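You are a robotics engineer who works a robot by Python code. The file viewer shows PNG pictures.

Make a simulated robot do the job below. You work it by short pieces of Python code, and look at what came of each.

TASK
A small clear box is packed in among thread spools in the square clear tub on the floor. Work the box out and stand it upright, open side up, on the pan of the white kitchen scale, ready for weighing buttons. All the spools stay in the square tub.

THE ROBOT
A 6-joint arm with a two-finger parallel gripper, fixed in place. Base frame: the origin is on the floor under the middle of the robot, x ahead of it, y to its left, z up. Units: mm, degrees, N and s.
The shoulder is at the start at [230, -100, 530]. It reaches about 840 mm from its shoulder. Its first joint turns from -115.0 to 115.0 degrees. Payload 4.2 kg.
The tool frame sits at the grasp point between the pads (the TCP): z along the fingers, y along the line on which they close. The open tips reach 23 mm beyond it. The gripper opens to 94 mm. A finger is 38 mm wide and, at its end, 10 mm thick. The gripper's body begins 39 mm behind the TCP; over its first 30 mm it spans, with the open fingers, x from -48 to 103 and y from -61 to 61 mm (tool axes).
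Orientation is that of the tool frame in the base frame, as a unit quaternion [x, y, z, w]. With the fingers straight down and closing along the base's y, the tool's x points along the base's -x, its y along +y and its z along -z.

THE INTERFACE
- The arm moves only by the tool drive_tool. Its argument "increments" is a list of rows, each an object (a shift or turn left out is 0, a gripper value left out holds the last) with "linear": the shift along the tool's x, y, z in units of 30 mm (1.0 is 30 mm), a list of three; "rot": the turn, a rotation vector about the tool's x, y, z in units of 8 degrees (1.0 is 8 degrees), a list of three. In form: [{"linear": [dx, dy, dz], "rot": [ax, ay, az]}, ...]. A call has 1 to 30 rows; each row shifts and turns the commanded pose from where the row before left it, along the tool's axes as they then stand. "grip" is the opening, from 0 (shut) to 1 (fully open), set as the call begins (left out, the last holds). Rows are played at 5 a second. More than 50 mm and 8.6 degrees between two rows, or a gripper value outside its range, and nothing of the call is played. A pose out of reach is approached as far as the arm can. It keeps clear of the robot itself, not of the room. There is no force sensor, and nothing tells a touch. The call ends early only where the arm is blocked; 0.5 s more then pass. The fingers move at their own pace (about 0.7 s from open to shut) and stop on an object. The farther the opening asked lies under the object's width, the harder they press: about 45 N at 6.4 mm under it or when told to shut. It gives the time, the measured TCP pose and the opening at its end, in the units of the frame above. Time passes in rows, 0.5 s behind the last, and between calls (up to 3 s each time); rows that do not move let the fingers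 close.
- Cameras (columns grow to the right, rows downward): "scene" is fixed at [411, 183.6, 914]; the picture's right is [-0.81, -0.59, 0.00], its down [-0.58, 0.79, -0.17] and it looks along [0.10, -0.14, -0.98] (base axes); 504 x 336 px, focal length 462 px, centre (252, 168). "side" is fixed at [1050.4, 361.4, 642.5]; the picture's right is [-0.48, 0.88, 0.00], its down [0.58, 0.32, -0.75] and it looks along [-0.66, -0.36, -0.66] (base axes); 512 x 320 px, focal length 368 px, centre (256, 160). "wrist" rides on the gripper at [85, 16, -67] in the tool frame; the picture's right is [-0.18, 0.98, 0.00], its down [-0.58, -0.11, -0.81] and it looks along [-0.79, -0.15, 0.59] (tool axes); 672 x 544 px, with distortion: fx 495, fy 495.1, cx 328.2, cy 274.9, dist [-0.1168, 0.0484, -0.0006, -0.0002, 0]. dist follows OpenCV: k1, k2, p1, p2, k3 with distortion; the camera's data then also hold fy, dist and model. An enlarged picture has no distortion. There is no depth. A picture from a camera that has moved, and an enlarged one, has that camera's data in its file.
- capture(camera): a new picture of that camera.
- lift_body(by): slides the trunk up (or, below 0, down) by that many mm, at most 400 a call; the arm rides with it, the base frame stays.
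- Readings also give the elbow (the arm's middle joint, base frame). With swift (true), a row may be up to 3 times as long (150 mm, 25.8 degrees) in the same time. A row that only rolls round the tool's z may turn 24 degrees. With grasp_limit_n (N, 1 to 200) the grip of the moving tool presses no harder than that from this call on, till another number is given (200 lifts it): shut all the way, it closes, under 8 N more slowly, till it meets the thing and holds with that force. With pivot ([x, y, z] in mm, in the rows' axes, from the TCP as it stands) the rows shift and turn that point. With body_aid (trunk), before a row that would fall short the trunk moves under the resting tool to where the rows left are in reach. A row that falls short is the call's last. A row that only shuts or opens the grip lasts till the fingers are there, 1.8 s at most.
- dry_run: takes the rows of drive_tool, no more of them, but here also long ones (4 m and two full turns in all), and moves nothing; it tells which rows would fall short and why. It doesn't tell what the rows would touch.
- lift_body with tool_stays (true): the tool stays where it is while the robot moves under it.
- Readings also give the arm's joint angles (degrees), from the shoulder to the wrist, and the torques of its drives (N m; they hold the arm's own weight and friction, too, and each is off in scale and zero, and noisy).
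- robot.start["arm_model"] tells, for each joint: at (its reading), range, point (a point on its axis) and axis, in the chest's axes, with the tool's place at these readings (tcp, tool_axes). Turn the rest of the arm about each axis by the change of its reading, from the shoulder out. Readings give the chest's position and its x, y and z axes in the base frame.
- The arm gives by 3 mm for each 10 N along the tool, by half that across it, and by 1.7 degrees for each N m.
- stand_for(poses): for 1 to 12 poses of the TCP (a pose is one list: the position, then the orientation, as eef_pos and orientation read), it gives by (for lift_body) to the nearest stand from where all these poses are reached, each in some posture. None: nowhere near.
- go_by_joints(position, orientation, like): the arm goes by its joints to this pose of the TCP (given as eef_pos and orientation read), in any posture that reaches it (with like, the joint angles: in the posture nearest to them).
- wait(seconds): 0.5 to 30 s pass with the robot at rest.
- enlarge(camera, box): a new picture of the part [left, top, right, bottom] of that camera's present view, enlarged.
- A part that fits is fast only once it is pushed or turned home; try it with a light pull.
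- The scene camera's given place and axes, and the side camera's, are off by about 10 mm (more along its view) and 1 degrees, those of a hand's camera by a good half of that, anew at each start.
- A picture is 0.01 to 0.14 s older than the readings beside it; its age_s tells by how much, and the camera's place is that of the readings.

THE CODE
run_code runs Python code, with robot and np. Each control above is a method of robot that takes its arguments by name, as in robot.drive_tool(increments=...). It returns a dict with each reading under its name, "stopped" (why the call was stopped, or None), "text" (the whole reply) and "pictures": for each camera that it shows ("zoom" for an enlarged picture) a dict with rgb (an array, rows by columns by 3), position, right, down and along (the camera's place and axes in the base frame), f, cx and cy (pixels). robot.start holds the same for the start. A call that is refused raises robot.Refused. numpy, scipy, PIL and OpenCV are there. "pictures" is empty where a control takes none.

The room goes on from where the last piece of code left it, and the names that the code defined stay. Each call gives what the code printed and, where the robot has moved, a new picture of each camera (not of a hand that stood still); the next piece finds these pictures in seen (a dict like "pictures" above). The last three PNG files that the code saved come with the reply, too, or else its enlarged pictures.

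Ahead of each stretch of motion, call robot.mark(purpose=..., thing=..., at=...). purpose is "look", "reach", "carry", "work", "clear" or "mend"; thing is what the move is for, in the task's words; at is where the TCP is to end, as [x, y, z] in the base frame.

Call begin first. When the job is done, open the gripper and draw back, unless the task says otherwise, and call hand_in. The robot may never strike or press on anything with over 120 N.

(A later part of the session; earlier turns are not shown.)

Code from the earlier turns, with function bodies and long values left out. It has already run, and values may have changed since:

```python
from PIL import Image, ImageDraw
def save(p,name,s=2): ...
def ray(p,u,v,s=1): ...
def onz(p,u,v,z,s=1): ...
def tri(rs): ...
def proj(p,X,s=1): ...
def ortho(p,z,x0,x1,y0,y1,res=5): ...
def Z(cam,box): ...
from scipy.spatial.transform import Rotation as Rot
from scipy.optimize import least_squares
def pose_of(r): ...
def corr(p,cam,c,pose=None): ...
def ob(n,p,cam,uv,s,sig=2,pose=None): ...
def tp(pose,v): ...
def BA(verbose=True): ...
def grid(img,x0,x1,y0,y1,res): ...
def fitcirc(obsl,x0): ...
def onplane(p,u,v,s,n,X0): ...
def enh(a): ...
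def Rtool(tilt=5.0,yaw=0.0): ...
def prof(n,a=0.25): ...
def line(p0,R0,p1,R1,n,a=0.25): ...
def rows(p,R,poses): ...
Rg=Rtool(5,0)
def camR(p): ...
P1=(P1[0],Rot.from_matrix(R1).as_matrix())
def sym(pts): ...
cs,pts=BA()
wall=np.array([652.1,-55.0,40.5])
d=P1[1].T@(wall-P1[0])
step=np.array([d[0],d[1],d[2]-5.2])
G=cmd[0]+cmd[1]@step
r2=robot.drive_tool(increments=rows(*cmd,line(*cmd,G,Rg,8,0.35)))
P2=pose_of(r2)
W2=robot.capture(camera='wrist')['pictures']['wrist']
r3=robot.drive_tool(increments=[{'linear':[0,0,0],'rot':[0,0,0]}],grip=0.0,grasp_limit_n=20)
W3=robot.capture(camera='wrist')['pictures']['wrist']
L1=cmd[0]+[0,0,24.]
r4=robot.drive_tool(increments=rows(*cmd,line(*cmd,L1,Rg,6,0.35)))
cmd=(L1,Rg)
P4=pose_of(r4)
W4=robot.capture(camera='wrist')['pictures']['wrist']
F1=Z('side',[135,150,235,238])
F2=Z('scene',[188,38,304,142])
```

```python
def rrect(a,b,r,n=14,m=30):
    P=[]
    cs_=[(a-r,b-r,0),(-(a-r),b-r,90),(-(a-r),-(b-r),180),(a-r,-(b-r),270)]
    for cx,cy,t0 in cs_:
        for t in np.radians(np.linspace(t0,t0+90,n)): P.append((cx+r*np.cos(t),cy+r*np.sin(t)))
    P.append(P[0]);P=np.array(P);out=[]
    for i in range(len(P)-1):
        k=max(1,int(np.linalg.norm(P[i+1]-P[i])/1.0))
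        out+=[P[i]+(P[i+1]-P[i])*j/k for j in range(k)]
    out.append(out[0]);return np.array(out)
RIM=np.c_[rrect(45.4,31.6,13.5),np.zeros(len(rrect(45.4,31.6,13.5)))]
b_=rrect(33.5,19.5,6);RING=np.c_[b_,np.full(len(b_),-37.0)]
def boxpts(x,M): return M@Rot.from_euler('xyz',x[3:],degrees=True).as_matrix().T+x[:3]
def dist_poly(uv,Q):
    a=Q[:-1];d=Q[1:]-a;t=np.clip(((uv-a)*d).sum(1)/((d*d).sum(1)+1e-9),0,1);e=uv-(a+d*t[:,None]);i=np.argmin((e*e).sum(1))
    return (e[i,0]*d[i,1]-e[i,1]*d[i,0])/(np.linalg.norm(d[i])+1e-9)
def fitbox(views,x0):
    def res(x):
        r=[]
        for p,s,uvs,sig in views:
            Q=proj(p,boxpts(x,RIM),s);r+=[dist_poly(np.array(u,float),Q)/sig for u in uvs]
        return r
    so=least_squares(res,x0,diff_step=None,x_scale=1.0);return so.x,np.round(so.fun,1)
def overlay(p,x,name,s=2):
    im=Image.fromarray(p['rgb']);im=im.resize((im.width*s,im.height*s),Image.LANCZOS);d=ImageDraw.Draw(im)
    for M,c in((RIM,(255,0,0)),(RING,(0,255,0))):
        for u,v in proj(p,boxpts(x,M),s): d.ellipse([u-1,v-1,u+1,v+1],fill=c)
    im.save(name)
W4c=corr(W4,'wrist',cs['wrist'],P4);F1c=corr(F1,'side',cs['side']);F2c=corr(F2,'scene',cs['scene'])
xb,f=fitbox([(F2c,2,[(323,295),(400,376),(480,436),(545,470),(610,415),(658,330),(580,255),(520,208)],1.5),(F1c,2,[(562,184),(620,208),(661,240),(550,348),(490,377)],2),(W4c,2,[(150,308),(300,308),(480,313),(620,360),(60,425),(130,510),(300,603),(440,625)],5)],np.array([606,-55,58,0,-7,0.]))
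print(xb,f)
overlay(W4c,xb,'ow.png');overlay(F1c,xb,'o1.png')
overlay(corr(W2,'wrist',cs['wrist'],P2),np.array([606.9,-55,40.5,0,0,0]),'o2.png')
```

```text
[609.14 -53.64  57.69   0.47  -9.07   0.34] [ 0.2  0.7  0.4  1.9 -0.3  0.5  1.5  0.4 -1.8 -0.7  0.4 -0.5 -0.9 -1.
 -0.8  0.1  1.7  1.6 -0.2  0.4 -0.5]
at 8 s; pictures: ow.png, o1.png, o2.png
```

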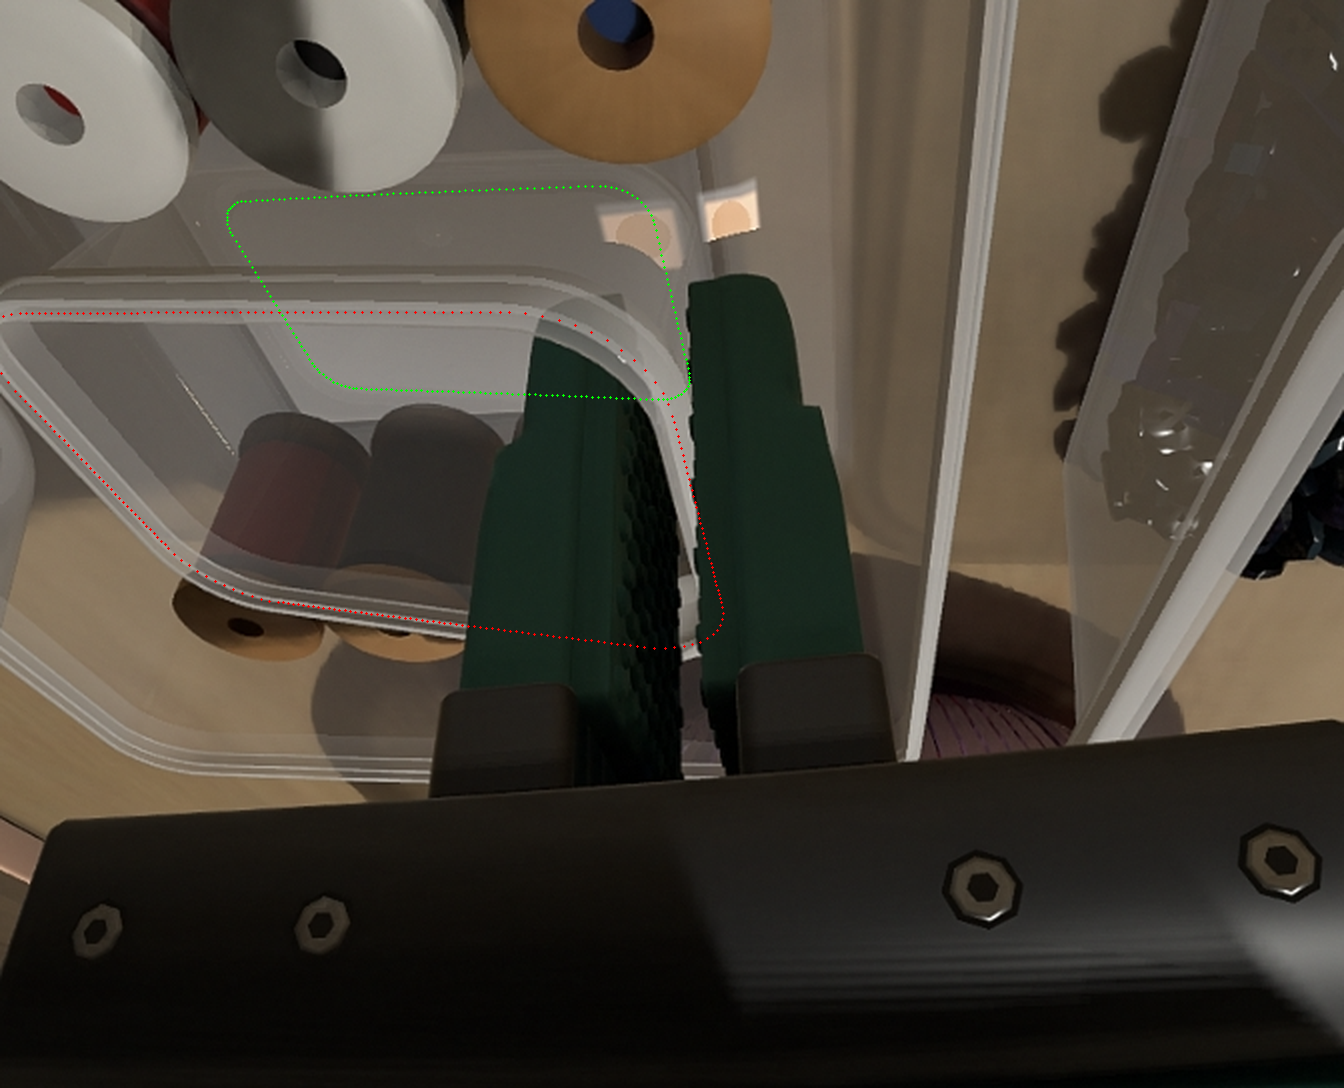

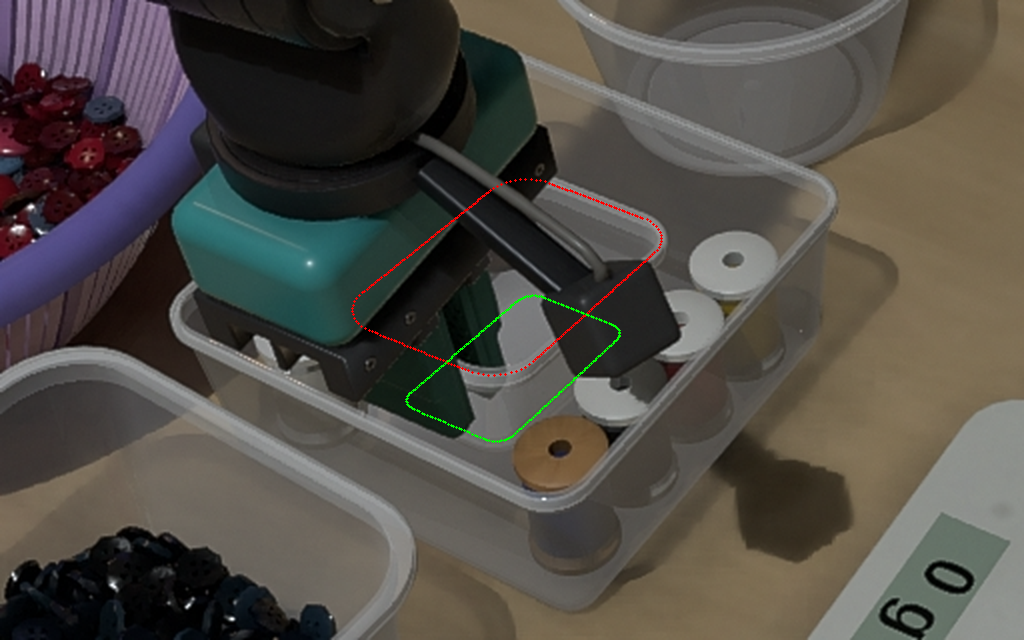

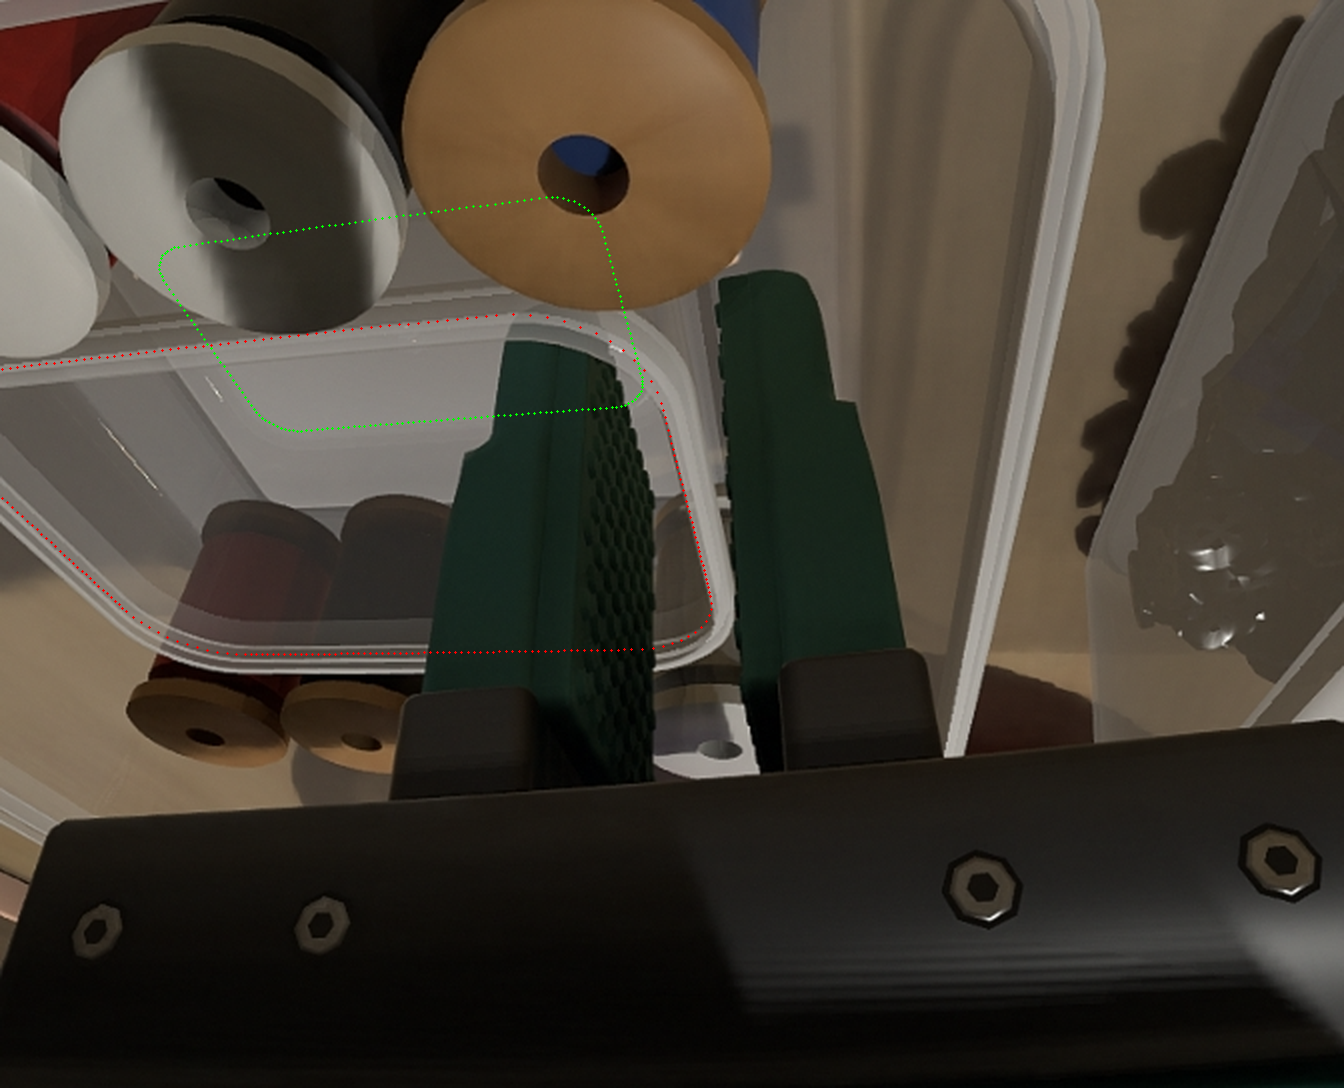

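```python
from scipy.interpolate import CubicSpline
Rb=Rot.from_euler('xyz',xb[3:],degrees=True).as_matrix()
box_t=P4[1].T@(xb[:3]-P4[0]);Rbt=P4[1].T@Rb
Rl=Rtool(14,0)
print('box in tool',box_t,'box tilt when levelled',Rot.from_matrix(Rl@Rbt).as_euler('xyz',degrees=True))
H=np.array([632,197,18+39+10.])-Rl@box_t
p0=cmd[0]
def bez(Pc,t):
    Pc=[np.array(p,float) for p in Pc]
    while len(Pc)>1: Pc=[a+(b-a)*t for a,b in zip(Pc[:-1],Pc[1:])]
    return Pc[0]
top=p0+[0,0,42]
ctrl=[top,top+[0,0,45],top+[3,35,45],np.array([H[0],H[1]-30,150]),np.array([H[0],H[1],135]),H]
path=np.array([p0+(top-p0)*t for t in np.linspace(0,1,40)[:-1]]+[bez(ctrl,t) for t in np.linspace(0,1,300)])
sl=np.r_[0,np.cumsum(np.linalg.norm(np.diff(path,axis=0),axis=1))]
n=24;poses=[]
for s in prof(n,0.35)*sl[-1]:
    q=np.array([np.interp(s,sl,path[:,k]) for k in range(3)]);u=np.clip((s-15)/110,0,1);u=u*u*(3-2*u)
    poses.append((q,Rtool(5+9*u,0)))
BOT=np.c_[rrect(41.5,28,10),np.full(len(rrect(41.5,28,10)),-39.)]
for q,Q in poses:
    b=BOT@(Q@Rbt).T+q+Q@box_t;print(q,'bottom z %.0f  y %.0f..%.0f'%(b[:,2].min(),b[:,1].min(),b[:,1].max()))
rw=rows(*cmd,poses);print(robot.dry_run(increments=rw)['text'])
```

```text
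box in tool [  0.9  -41.21  15.02] box tilt when levelled [ 0.43 -0.02  0.27]
[650.84 -54.38  70.75] bottom z 14  y -81..-25
[650.84 -54.38  74.77] bottom z 18  y -81..-25
[650.84 -54.38  81.48] bottom z 25  y -81..-25
[650.84 -54.38  90.88] bottom z 34  y -81..-25
[650.84 -54.38 102.95] bottom z 47  y -81..-25
[650.87 -54.04 117.7 ] bottom z 64  y -81..-25
[651.56 -47.06 133.29] bottom z 82  y -74..-18
[653.38 -29.62 142.77] bottom z 95  y -57..-0
[655.71  -7.65 147.07] bottom z 102  y -35..22
[658.09  14.7  148.69] bottom z 105  y -12..44
[660.46  37.11 148.84] bottom z 105  y 10..66
[662.82  59.51 147.95] bottom z 104  y 33..89
[665.15  81.86 146.12] bottom z 102  y 55..111
[667.42 104.1  143.29] bottom z 99  y 77..133
[669.63 126.16 139.21] bottom z 95  y 99..155
[671.72 147.81 133.33] bottom z 89  y 121..177
[673.41 166.29 125.59] bottom z 82  y 139..196
[674.61 180.54 115.69] bottom z 72  y 154..210
[675.28 189.6  104.15] bottom z 60  y 163..219
[675.54 193.93  92.91] bottom z 49  y 167..223
[675.61 195.53  83.66] bottom z 40  y 169..225
[675.62 196.    76.97] bottom z 33  y 169..225
[675.63 196.1   72.95] bottom z 29  y 169..225
[675.63 196.1   71.61] bottom z 28  y 169..225
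every row is in reach
at 8 s; pictures: scene, wrist, side
```

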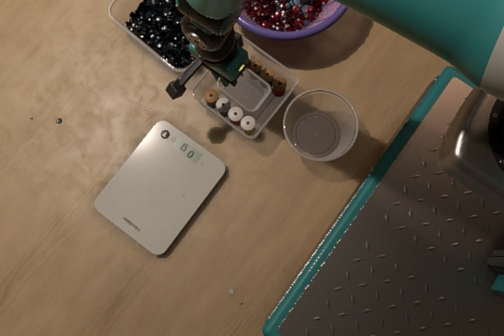

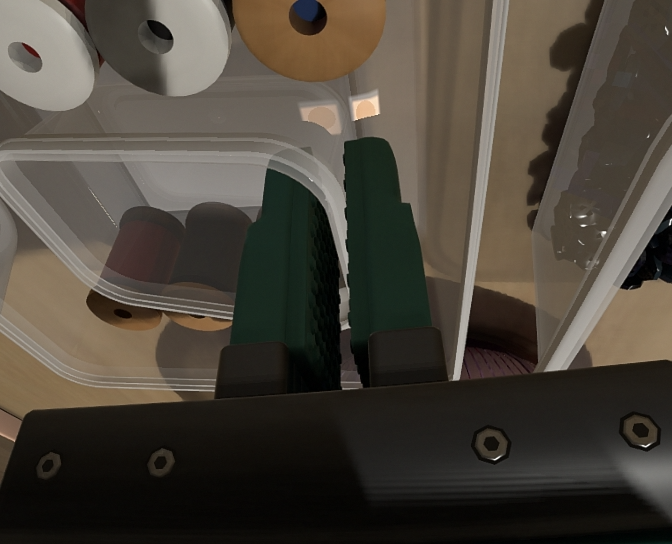

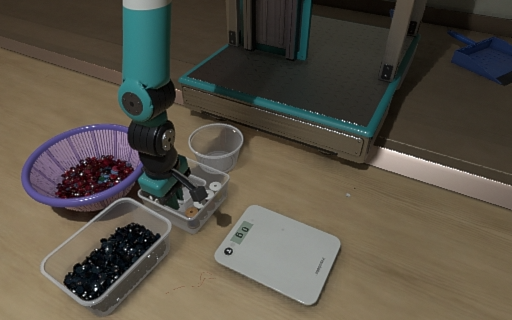

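```python
robot.mark(purpose='carry',thing='small clear box',at=[float(v) for v in H])
r5=robot.drive_tool(increments=rw);cmd=poses[-1]
print(r5['text']);P5=pose_of(r5)
W5=robot.capture(camera='wrist')['pictures']['wrist'];F1=Z('side',[215,190,345,305]);F2=Z('scene',[95,115,235,250])
W5c=corr(W5,'wrist',cs['wrist'],P5);F1c=corr(F1,'side',cs['side']);F2c=corr(F2,'scene',cs['scene'])
x5=np.r_[P5[0]+P5[1]@box_t,Rot.from_matrix(P5[1]@Rbt).as_euler('xyz',degrees=True)];print(x5)
overlay(W5c,x5,'ow.png');overlay(F1c,x5,'o1.png',3);overlay(F2c,x5,'o2.png',3)
```

```text
t: 12.9
eef_pos: [675.6, 195.9, 71.5]
orientation: [0.701, 0.703, -0.088, -0.088]
gripper_width: 6.2
joint angles: [-29.7, 96.7, 0.0, 42.6, -11.6, 52.7, 128.1]
joint torques: [1.47, -35.02, -0.91, -3.07, -0.38, 0.18, -0.17]
elbow: [526.4, 70.4, 453.7]
joints allow a turn about the tool's z of: [40.0, -300.0]
trunk travel left (down, up): [-125.0, 865.0]
chest position: [229.1, 0.1, 530.0]
chest axes: [[1.0, 0.0, 0.0009], [0.0, 1.0, 0.0001], [-0.0009, -0.0001, 1.0]]
[631.95 196.68  67.11   0.45   0.27   0.43]
at 13 s; pictures: scene, wrist, side, ow.png, o1.png, o2.png
```

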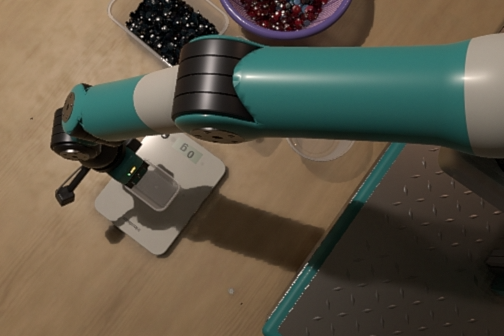

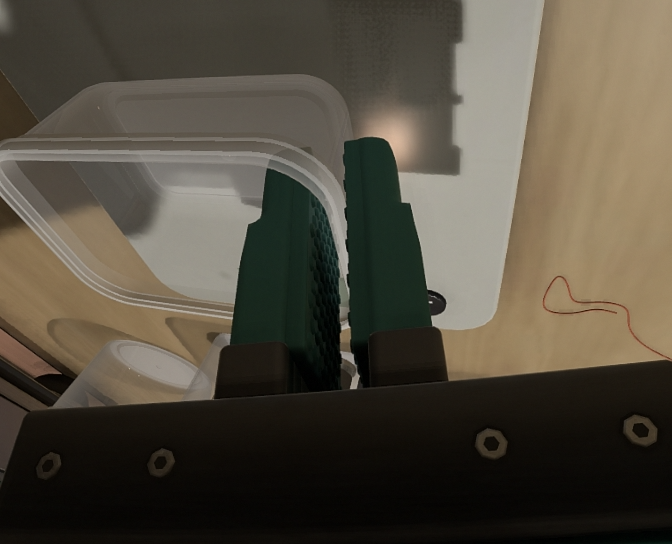

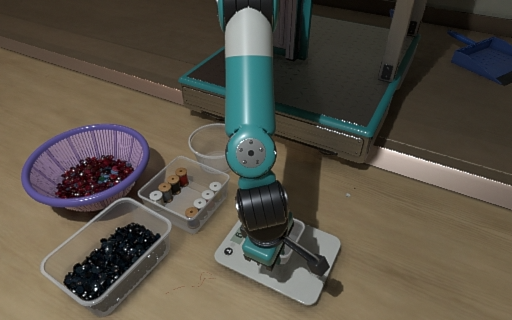

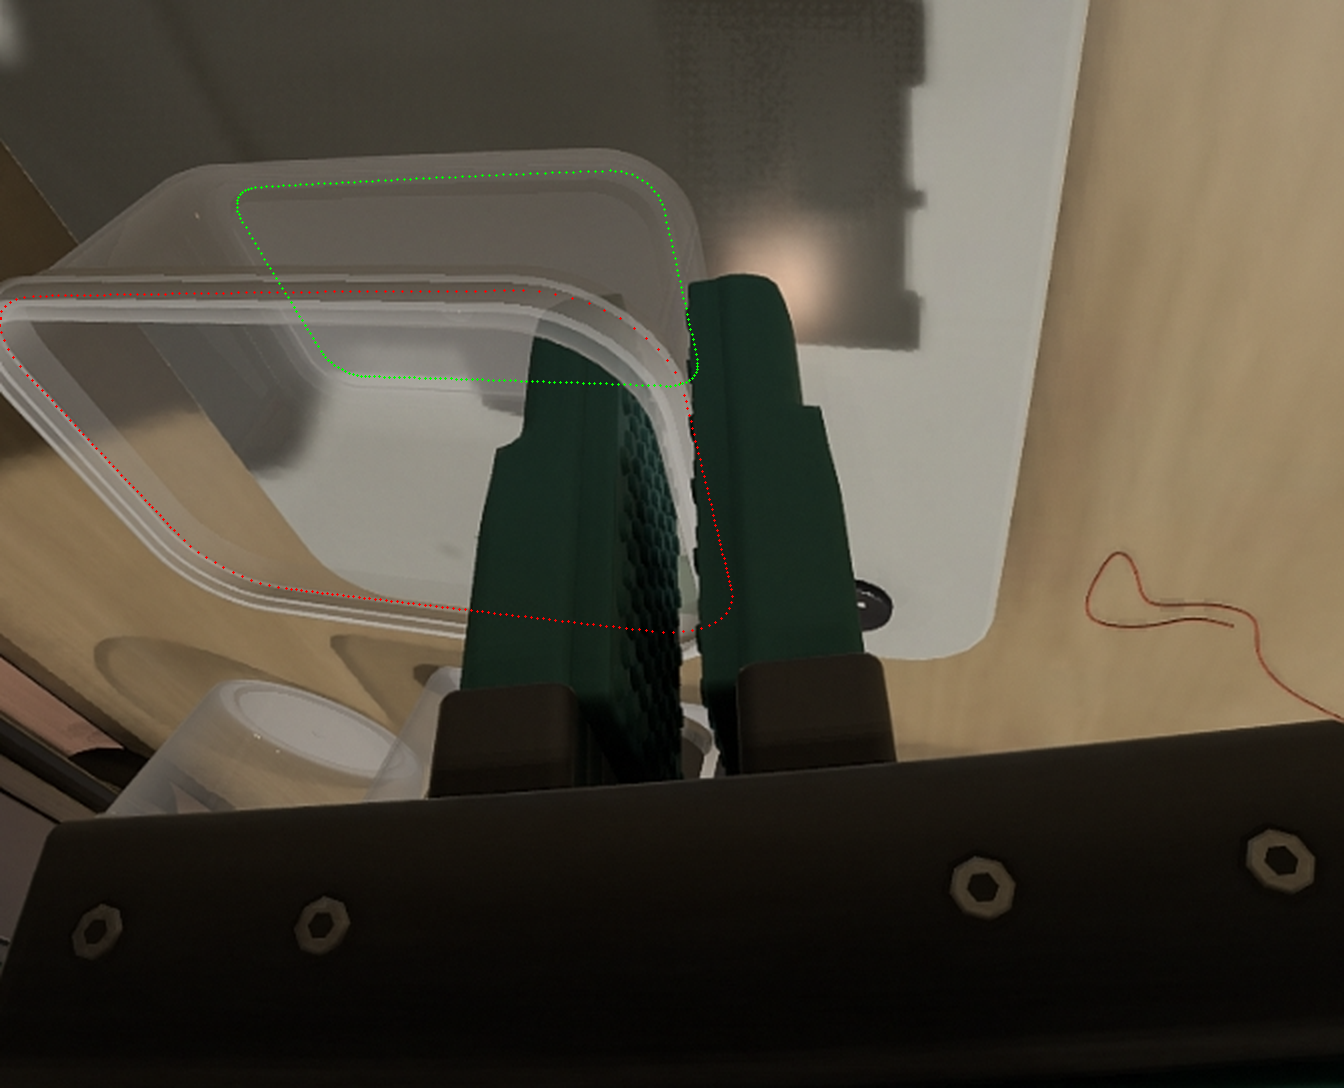

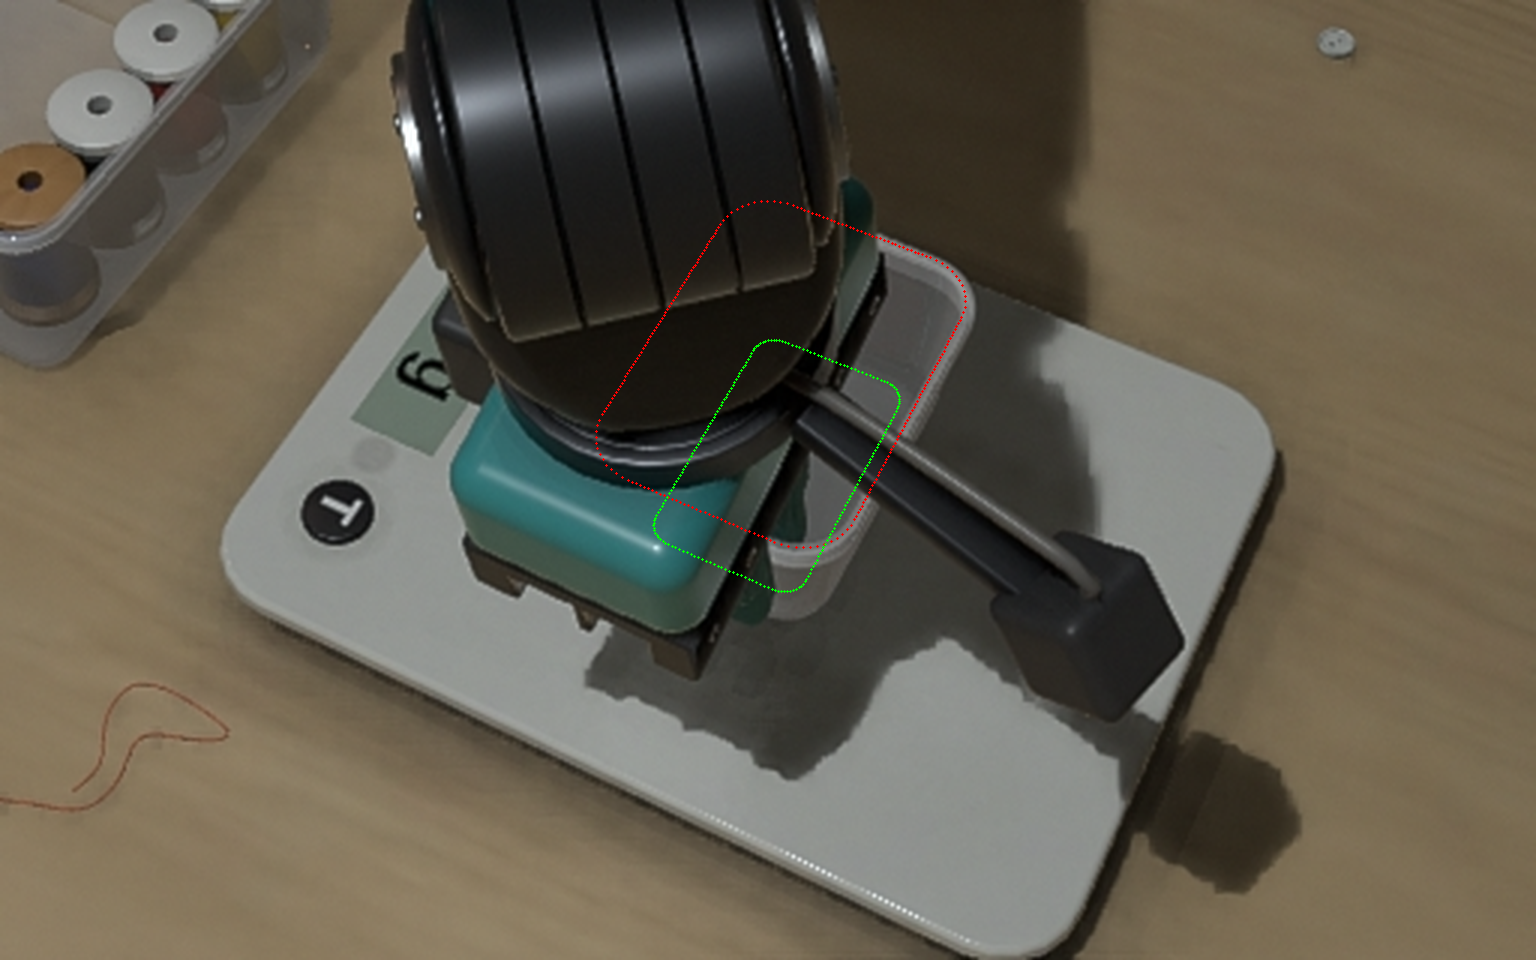

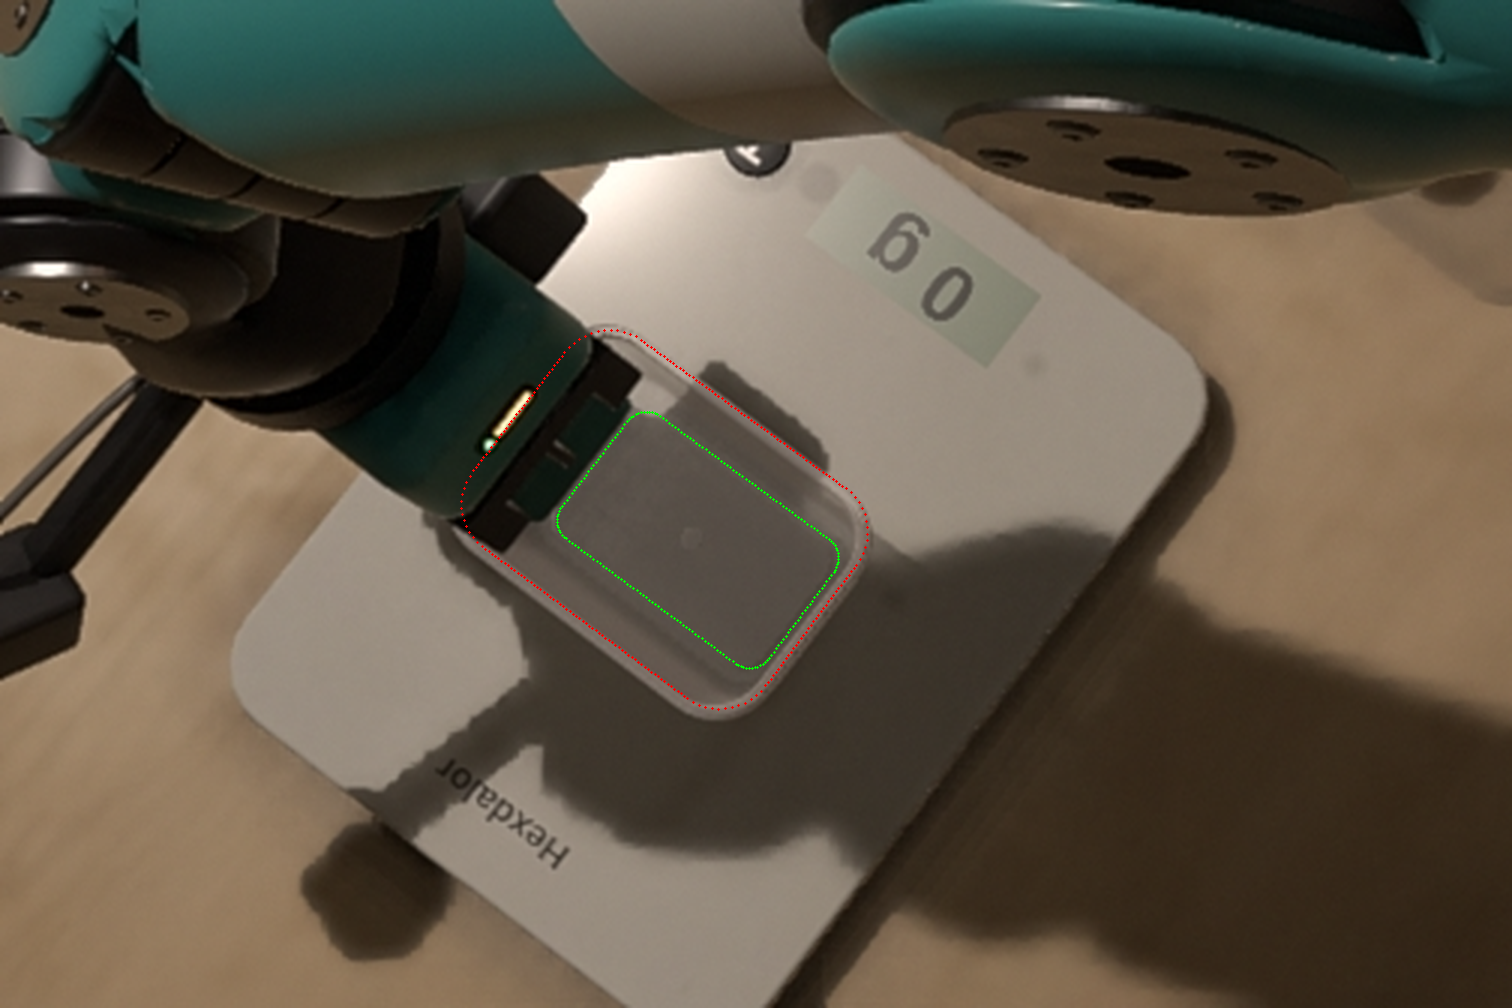

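```python
Dn=cmd[0]+[0,0,-10.3]
robot.mark(purpose='carry',thing='small clear box',at=[float(v) for v in Dn])
r6=robot.drive_tool(increments=rows(*cmd,line(*cmd,Dn,cmd[1],4,0.4)));cmd=(Dn,cmd[1])
print(r6['text']);P6=pose_of(r6)
F2=Z('scene',[95,115,235,250]);save(F2,'F2.png',2)
```

```text
t: 14.0
eef_pos: [676.0, 195.1, 62.2]
orientation: [0.701, 0.703, -0.088, -0.088]
gripper_width: 6.2
joint angles: [-29.6, 99.2, 0.0, 39.0, -11.9, 53.7, 128.3]
joint torques: [1.16, -33.99, -0.81, -3.47, -0.34, 0.26, -0.2]
elbow: [527.2, 68.4, 437.7]
joints allow a turn about the tool's z of: [40.0, -300.0]
trunk travel left (down, up): [-125.0, 865.0]
chest position: [229.1, 0.1, 530.0]
chest axes: [[1.0, 0.0, 0.0009], [0.0, 1.0, 0.0001], [-0.0009, -0.0001, 1.0]]
at 14 s; pictures: scene, wrist, side, F2.png
```

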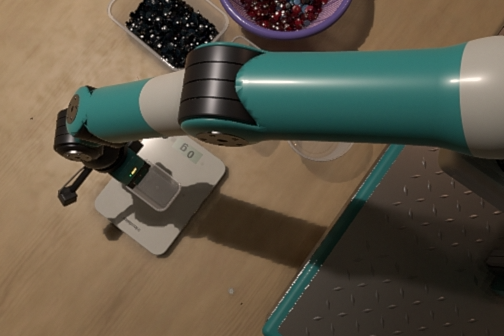

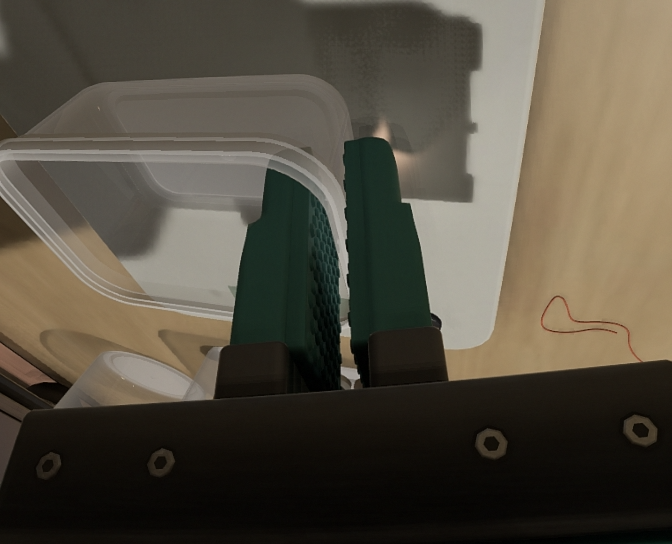

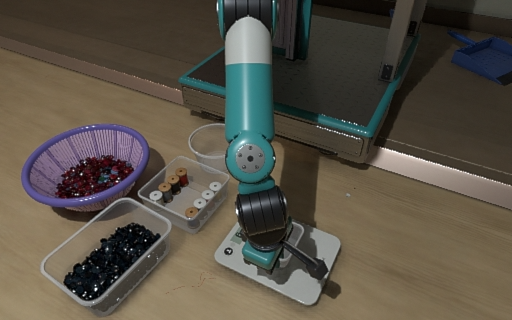

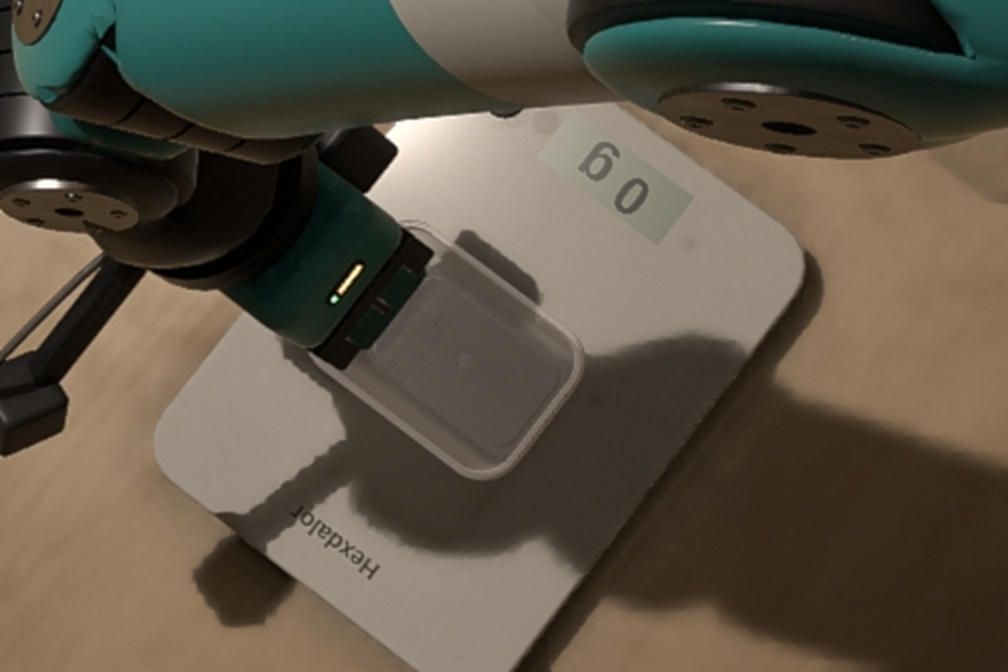

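```python
Dn=cmd[0]+[0,0,-2.2]
robot.mark(purpose='carry',thing='small clear box',at=[float(v) for v in Dn])
r6=robot.drive_tool(increments=rows(*cmd,line(*cmd,Dn,cmd[1],2,0.4)));cmd=(Dn,cmd[1])
print(r6['text']);P6=pose_of(r6)
F2=Z('scene',[95,115,235,250]);save(F2,'F2.png',2)
```

```text
t: 14.6
eef_pos: [677.1, 194.7, 59.8]
orientation: [0.701, 0.703, -0.088, -0.088]
gripper_width: 6.2
joint angles: [-29.4, 99.8, 0.0, 38.1, -12.0, 54.1, 128.3]
joint torques: [1.72, -33.46, -1.0, -4.21, -0.49, 0.2, -0.07]
elbow: [526.4, 66.5, 432.7]
joints allow a turn about the tool's z of: [40.0, -300.0]
trunk travel left (down, up): [-125.0, 865.0]
chest position: [229.1, 0.1, 530.1]
chest axes: [[1.0, 0.0, 0.001], [0.0, 1.0, 0.0001], [-0.001, -0.0001, 1.0]]
at 15 s; pictures: scene, wrist, side, F2.png
```

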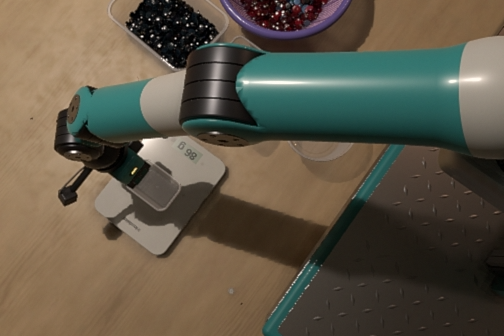

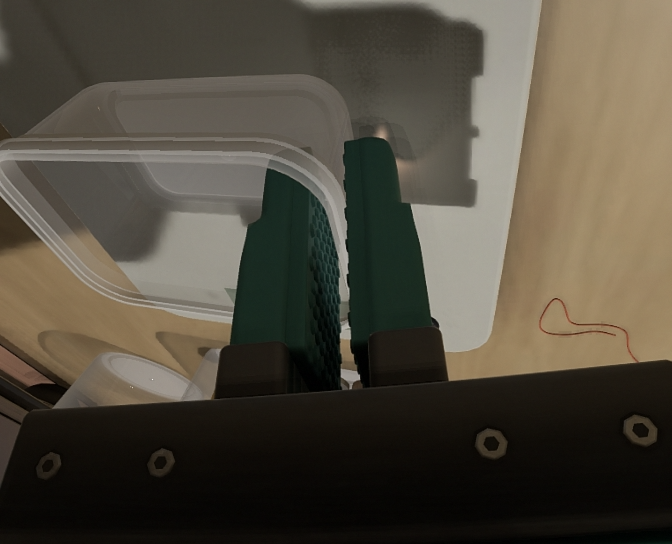

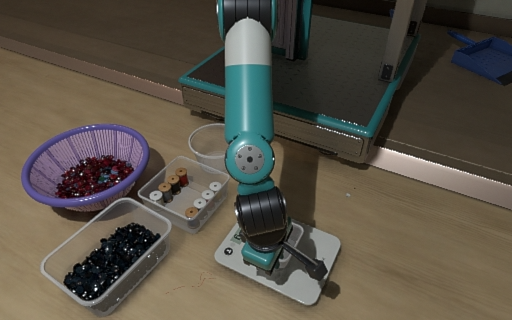

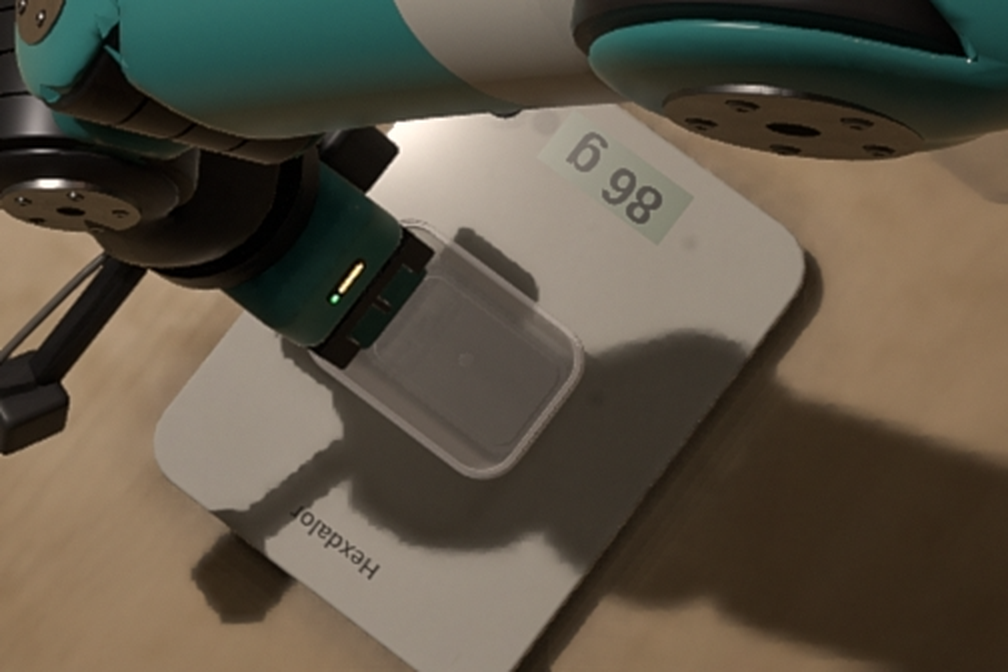

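```python
U=cmd[0]+np.array([18,0,150.])
robot.mark(purpose='clear',thing='small clear box',at=[float(v) for v in U])
r7=robot.drive_tool(increments=[{'linear':[0,0,0],'rot':[0,0,0]}],grip=0.32)
print(r7['gripper_width'])
assert r7['gripper_width']>22
r8=robot.drive_tool(increments=rows(*cmd,line(*cmd,U,cmd[1],10,0.4)),grip=1.0);cmd=(U,cmd[1])
print(r8['text'])
F2=Z('scene',[95,115,235,250]);save(F2,'F2.png',2)
F1=Z('side',[205,190,350,310]);save(F1,'F1.png',2)
F3=Z('side',[135,150,235,238]);save(F3,'F3.png',2)
```

```text
30.1
t: 17.5
eef_pos: [695.0, 195.2, 209.9]
orientation: [0.702, 0.701, -0.087, -0.087]
gripper_width: 93.6
joint angles: [-28.5, 76.1, 0.0, 60.2, -12.1, 55.6, 127.7]
joint torques: [1.86, -34.21, -1.01, -4.4, -0.49, 0.38, -0.04]
elbow: [537.8, 64.1, 578.0]
joints allow a turn about the tool's z of: [40.0, -300.0]
trunk travel left (down, up): [-125.0, 865.0]
chest position: [229.1, 0.1, 530.0]
chest axes: [[1.0, 0.0, 0.0009], [0.0, 1.0, 0.0001], [-0.0009, -0.0001, 1.0]]
at 18 s; pictures: scene, wrist, side, F2.png, F1.png, F3.png
```

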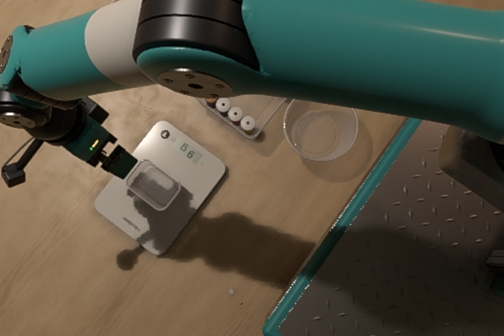

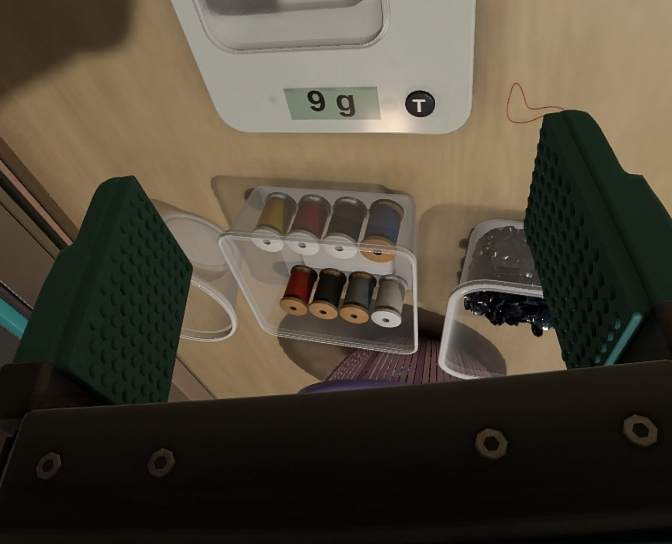

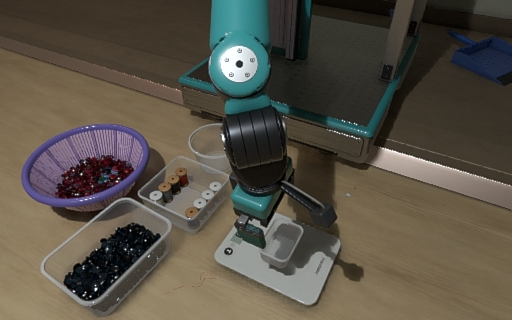

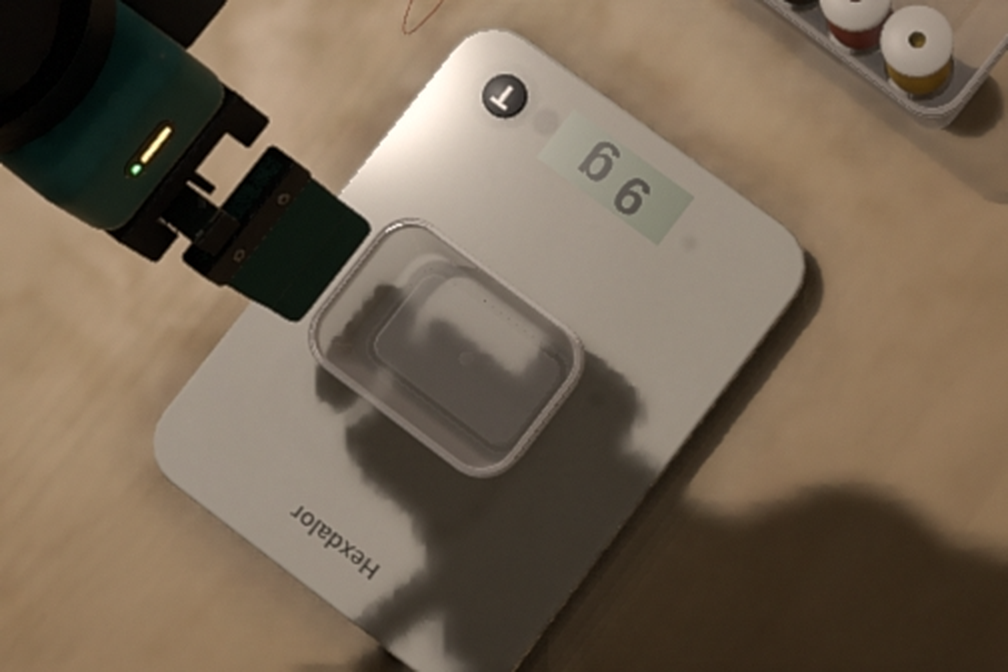

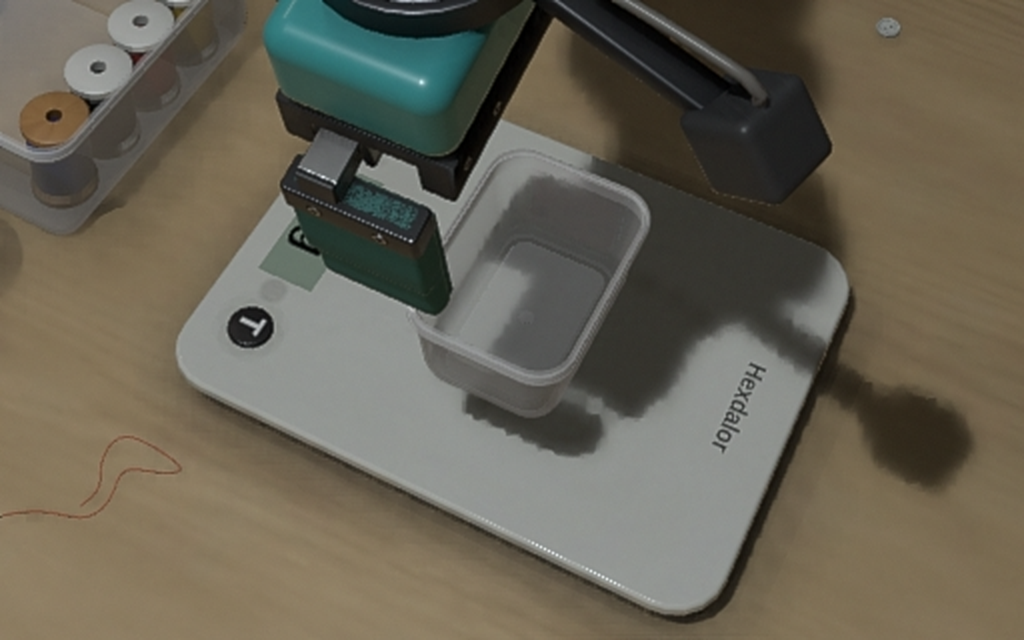

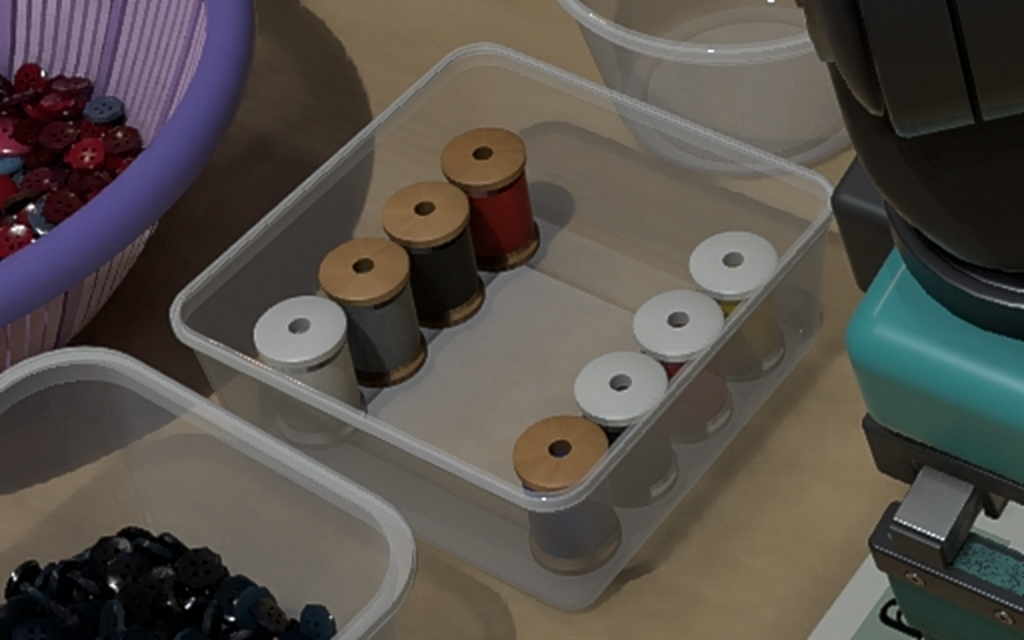

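Request:
hand_in()

```text
Handed in.
```

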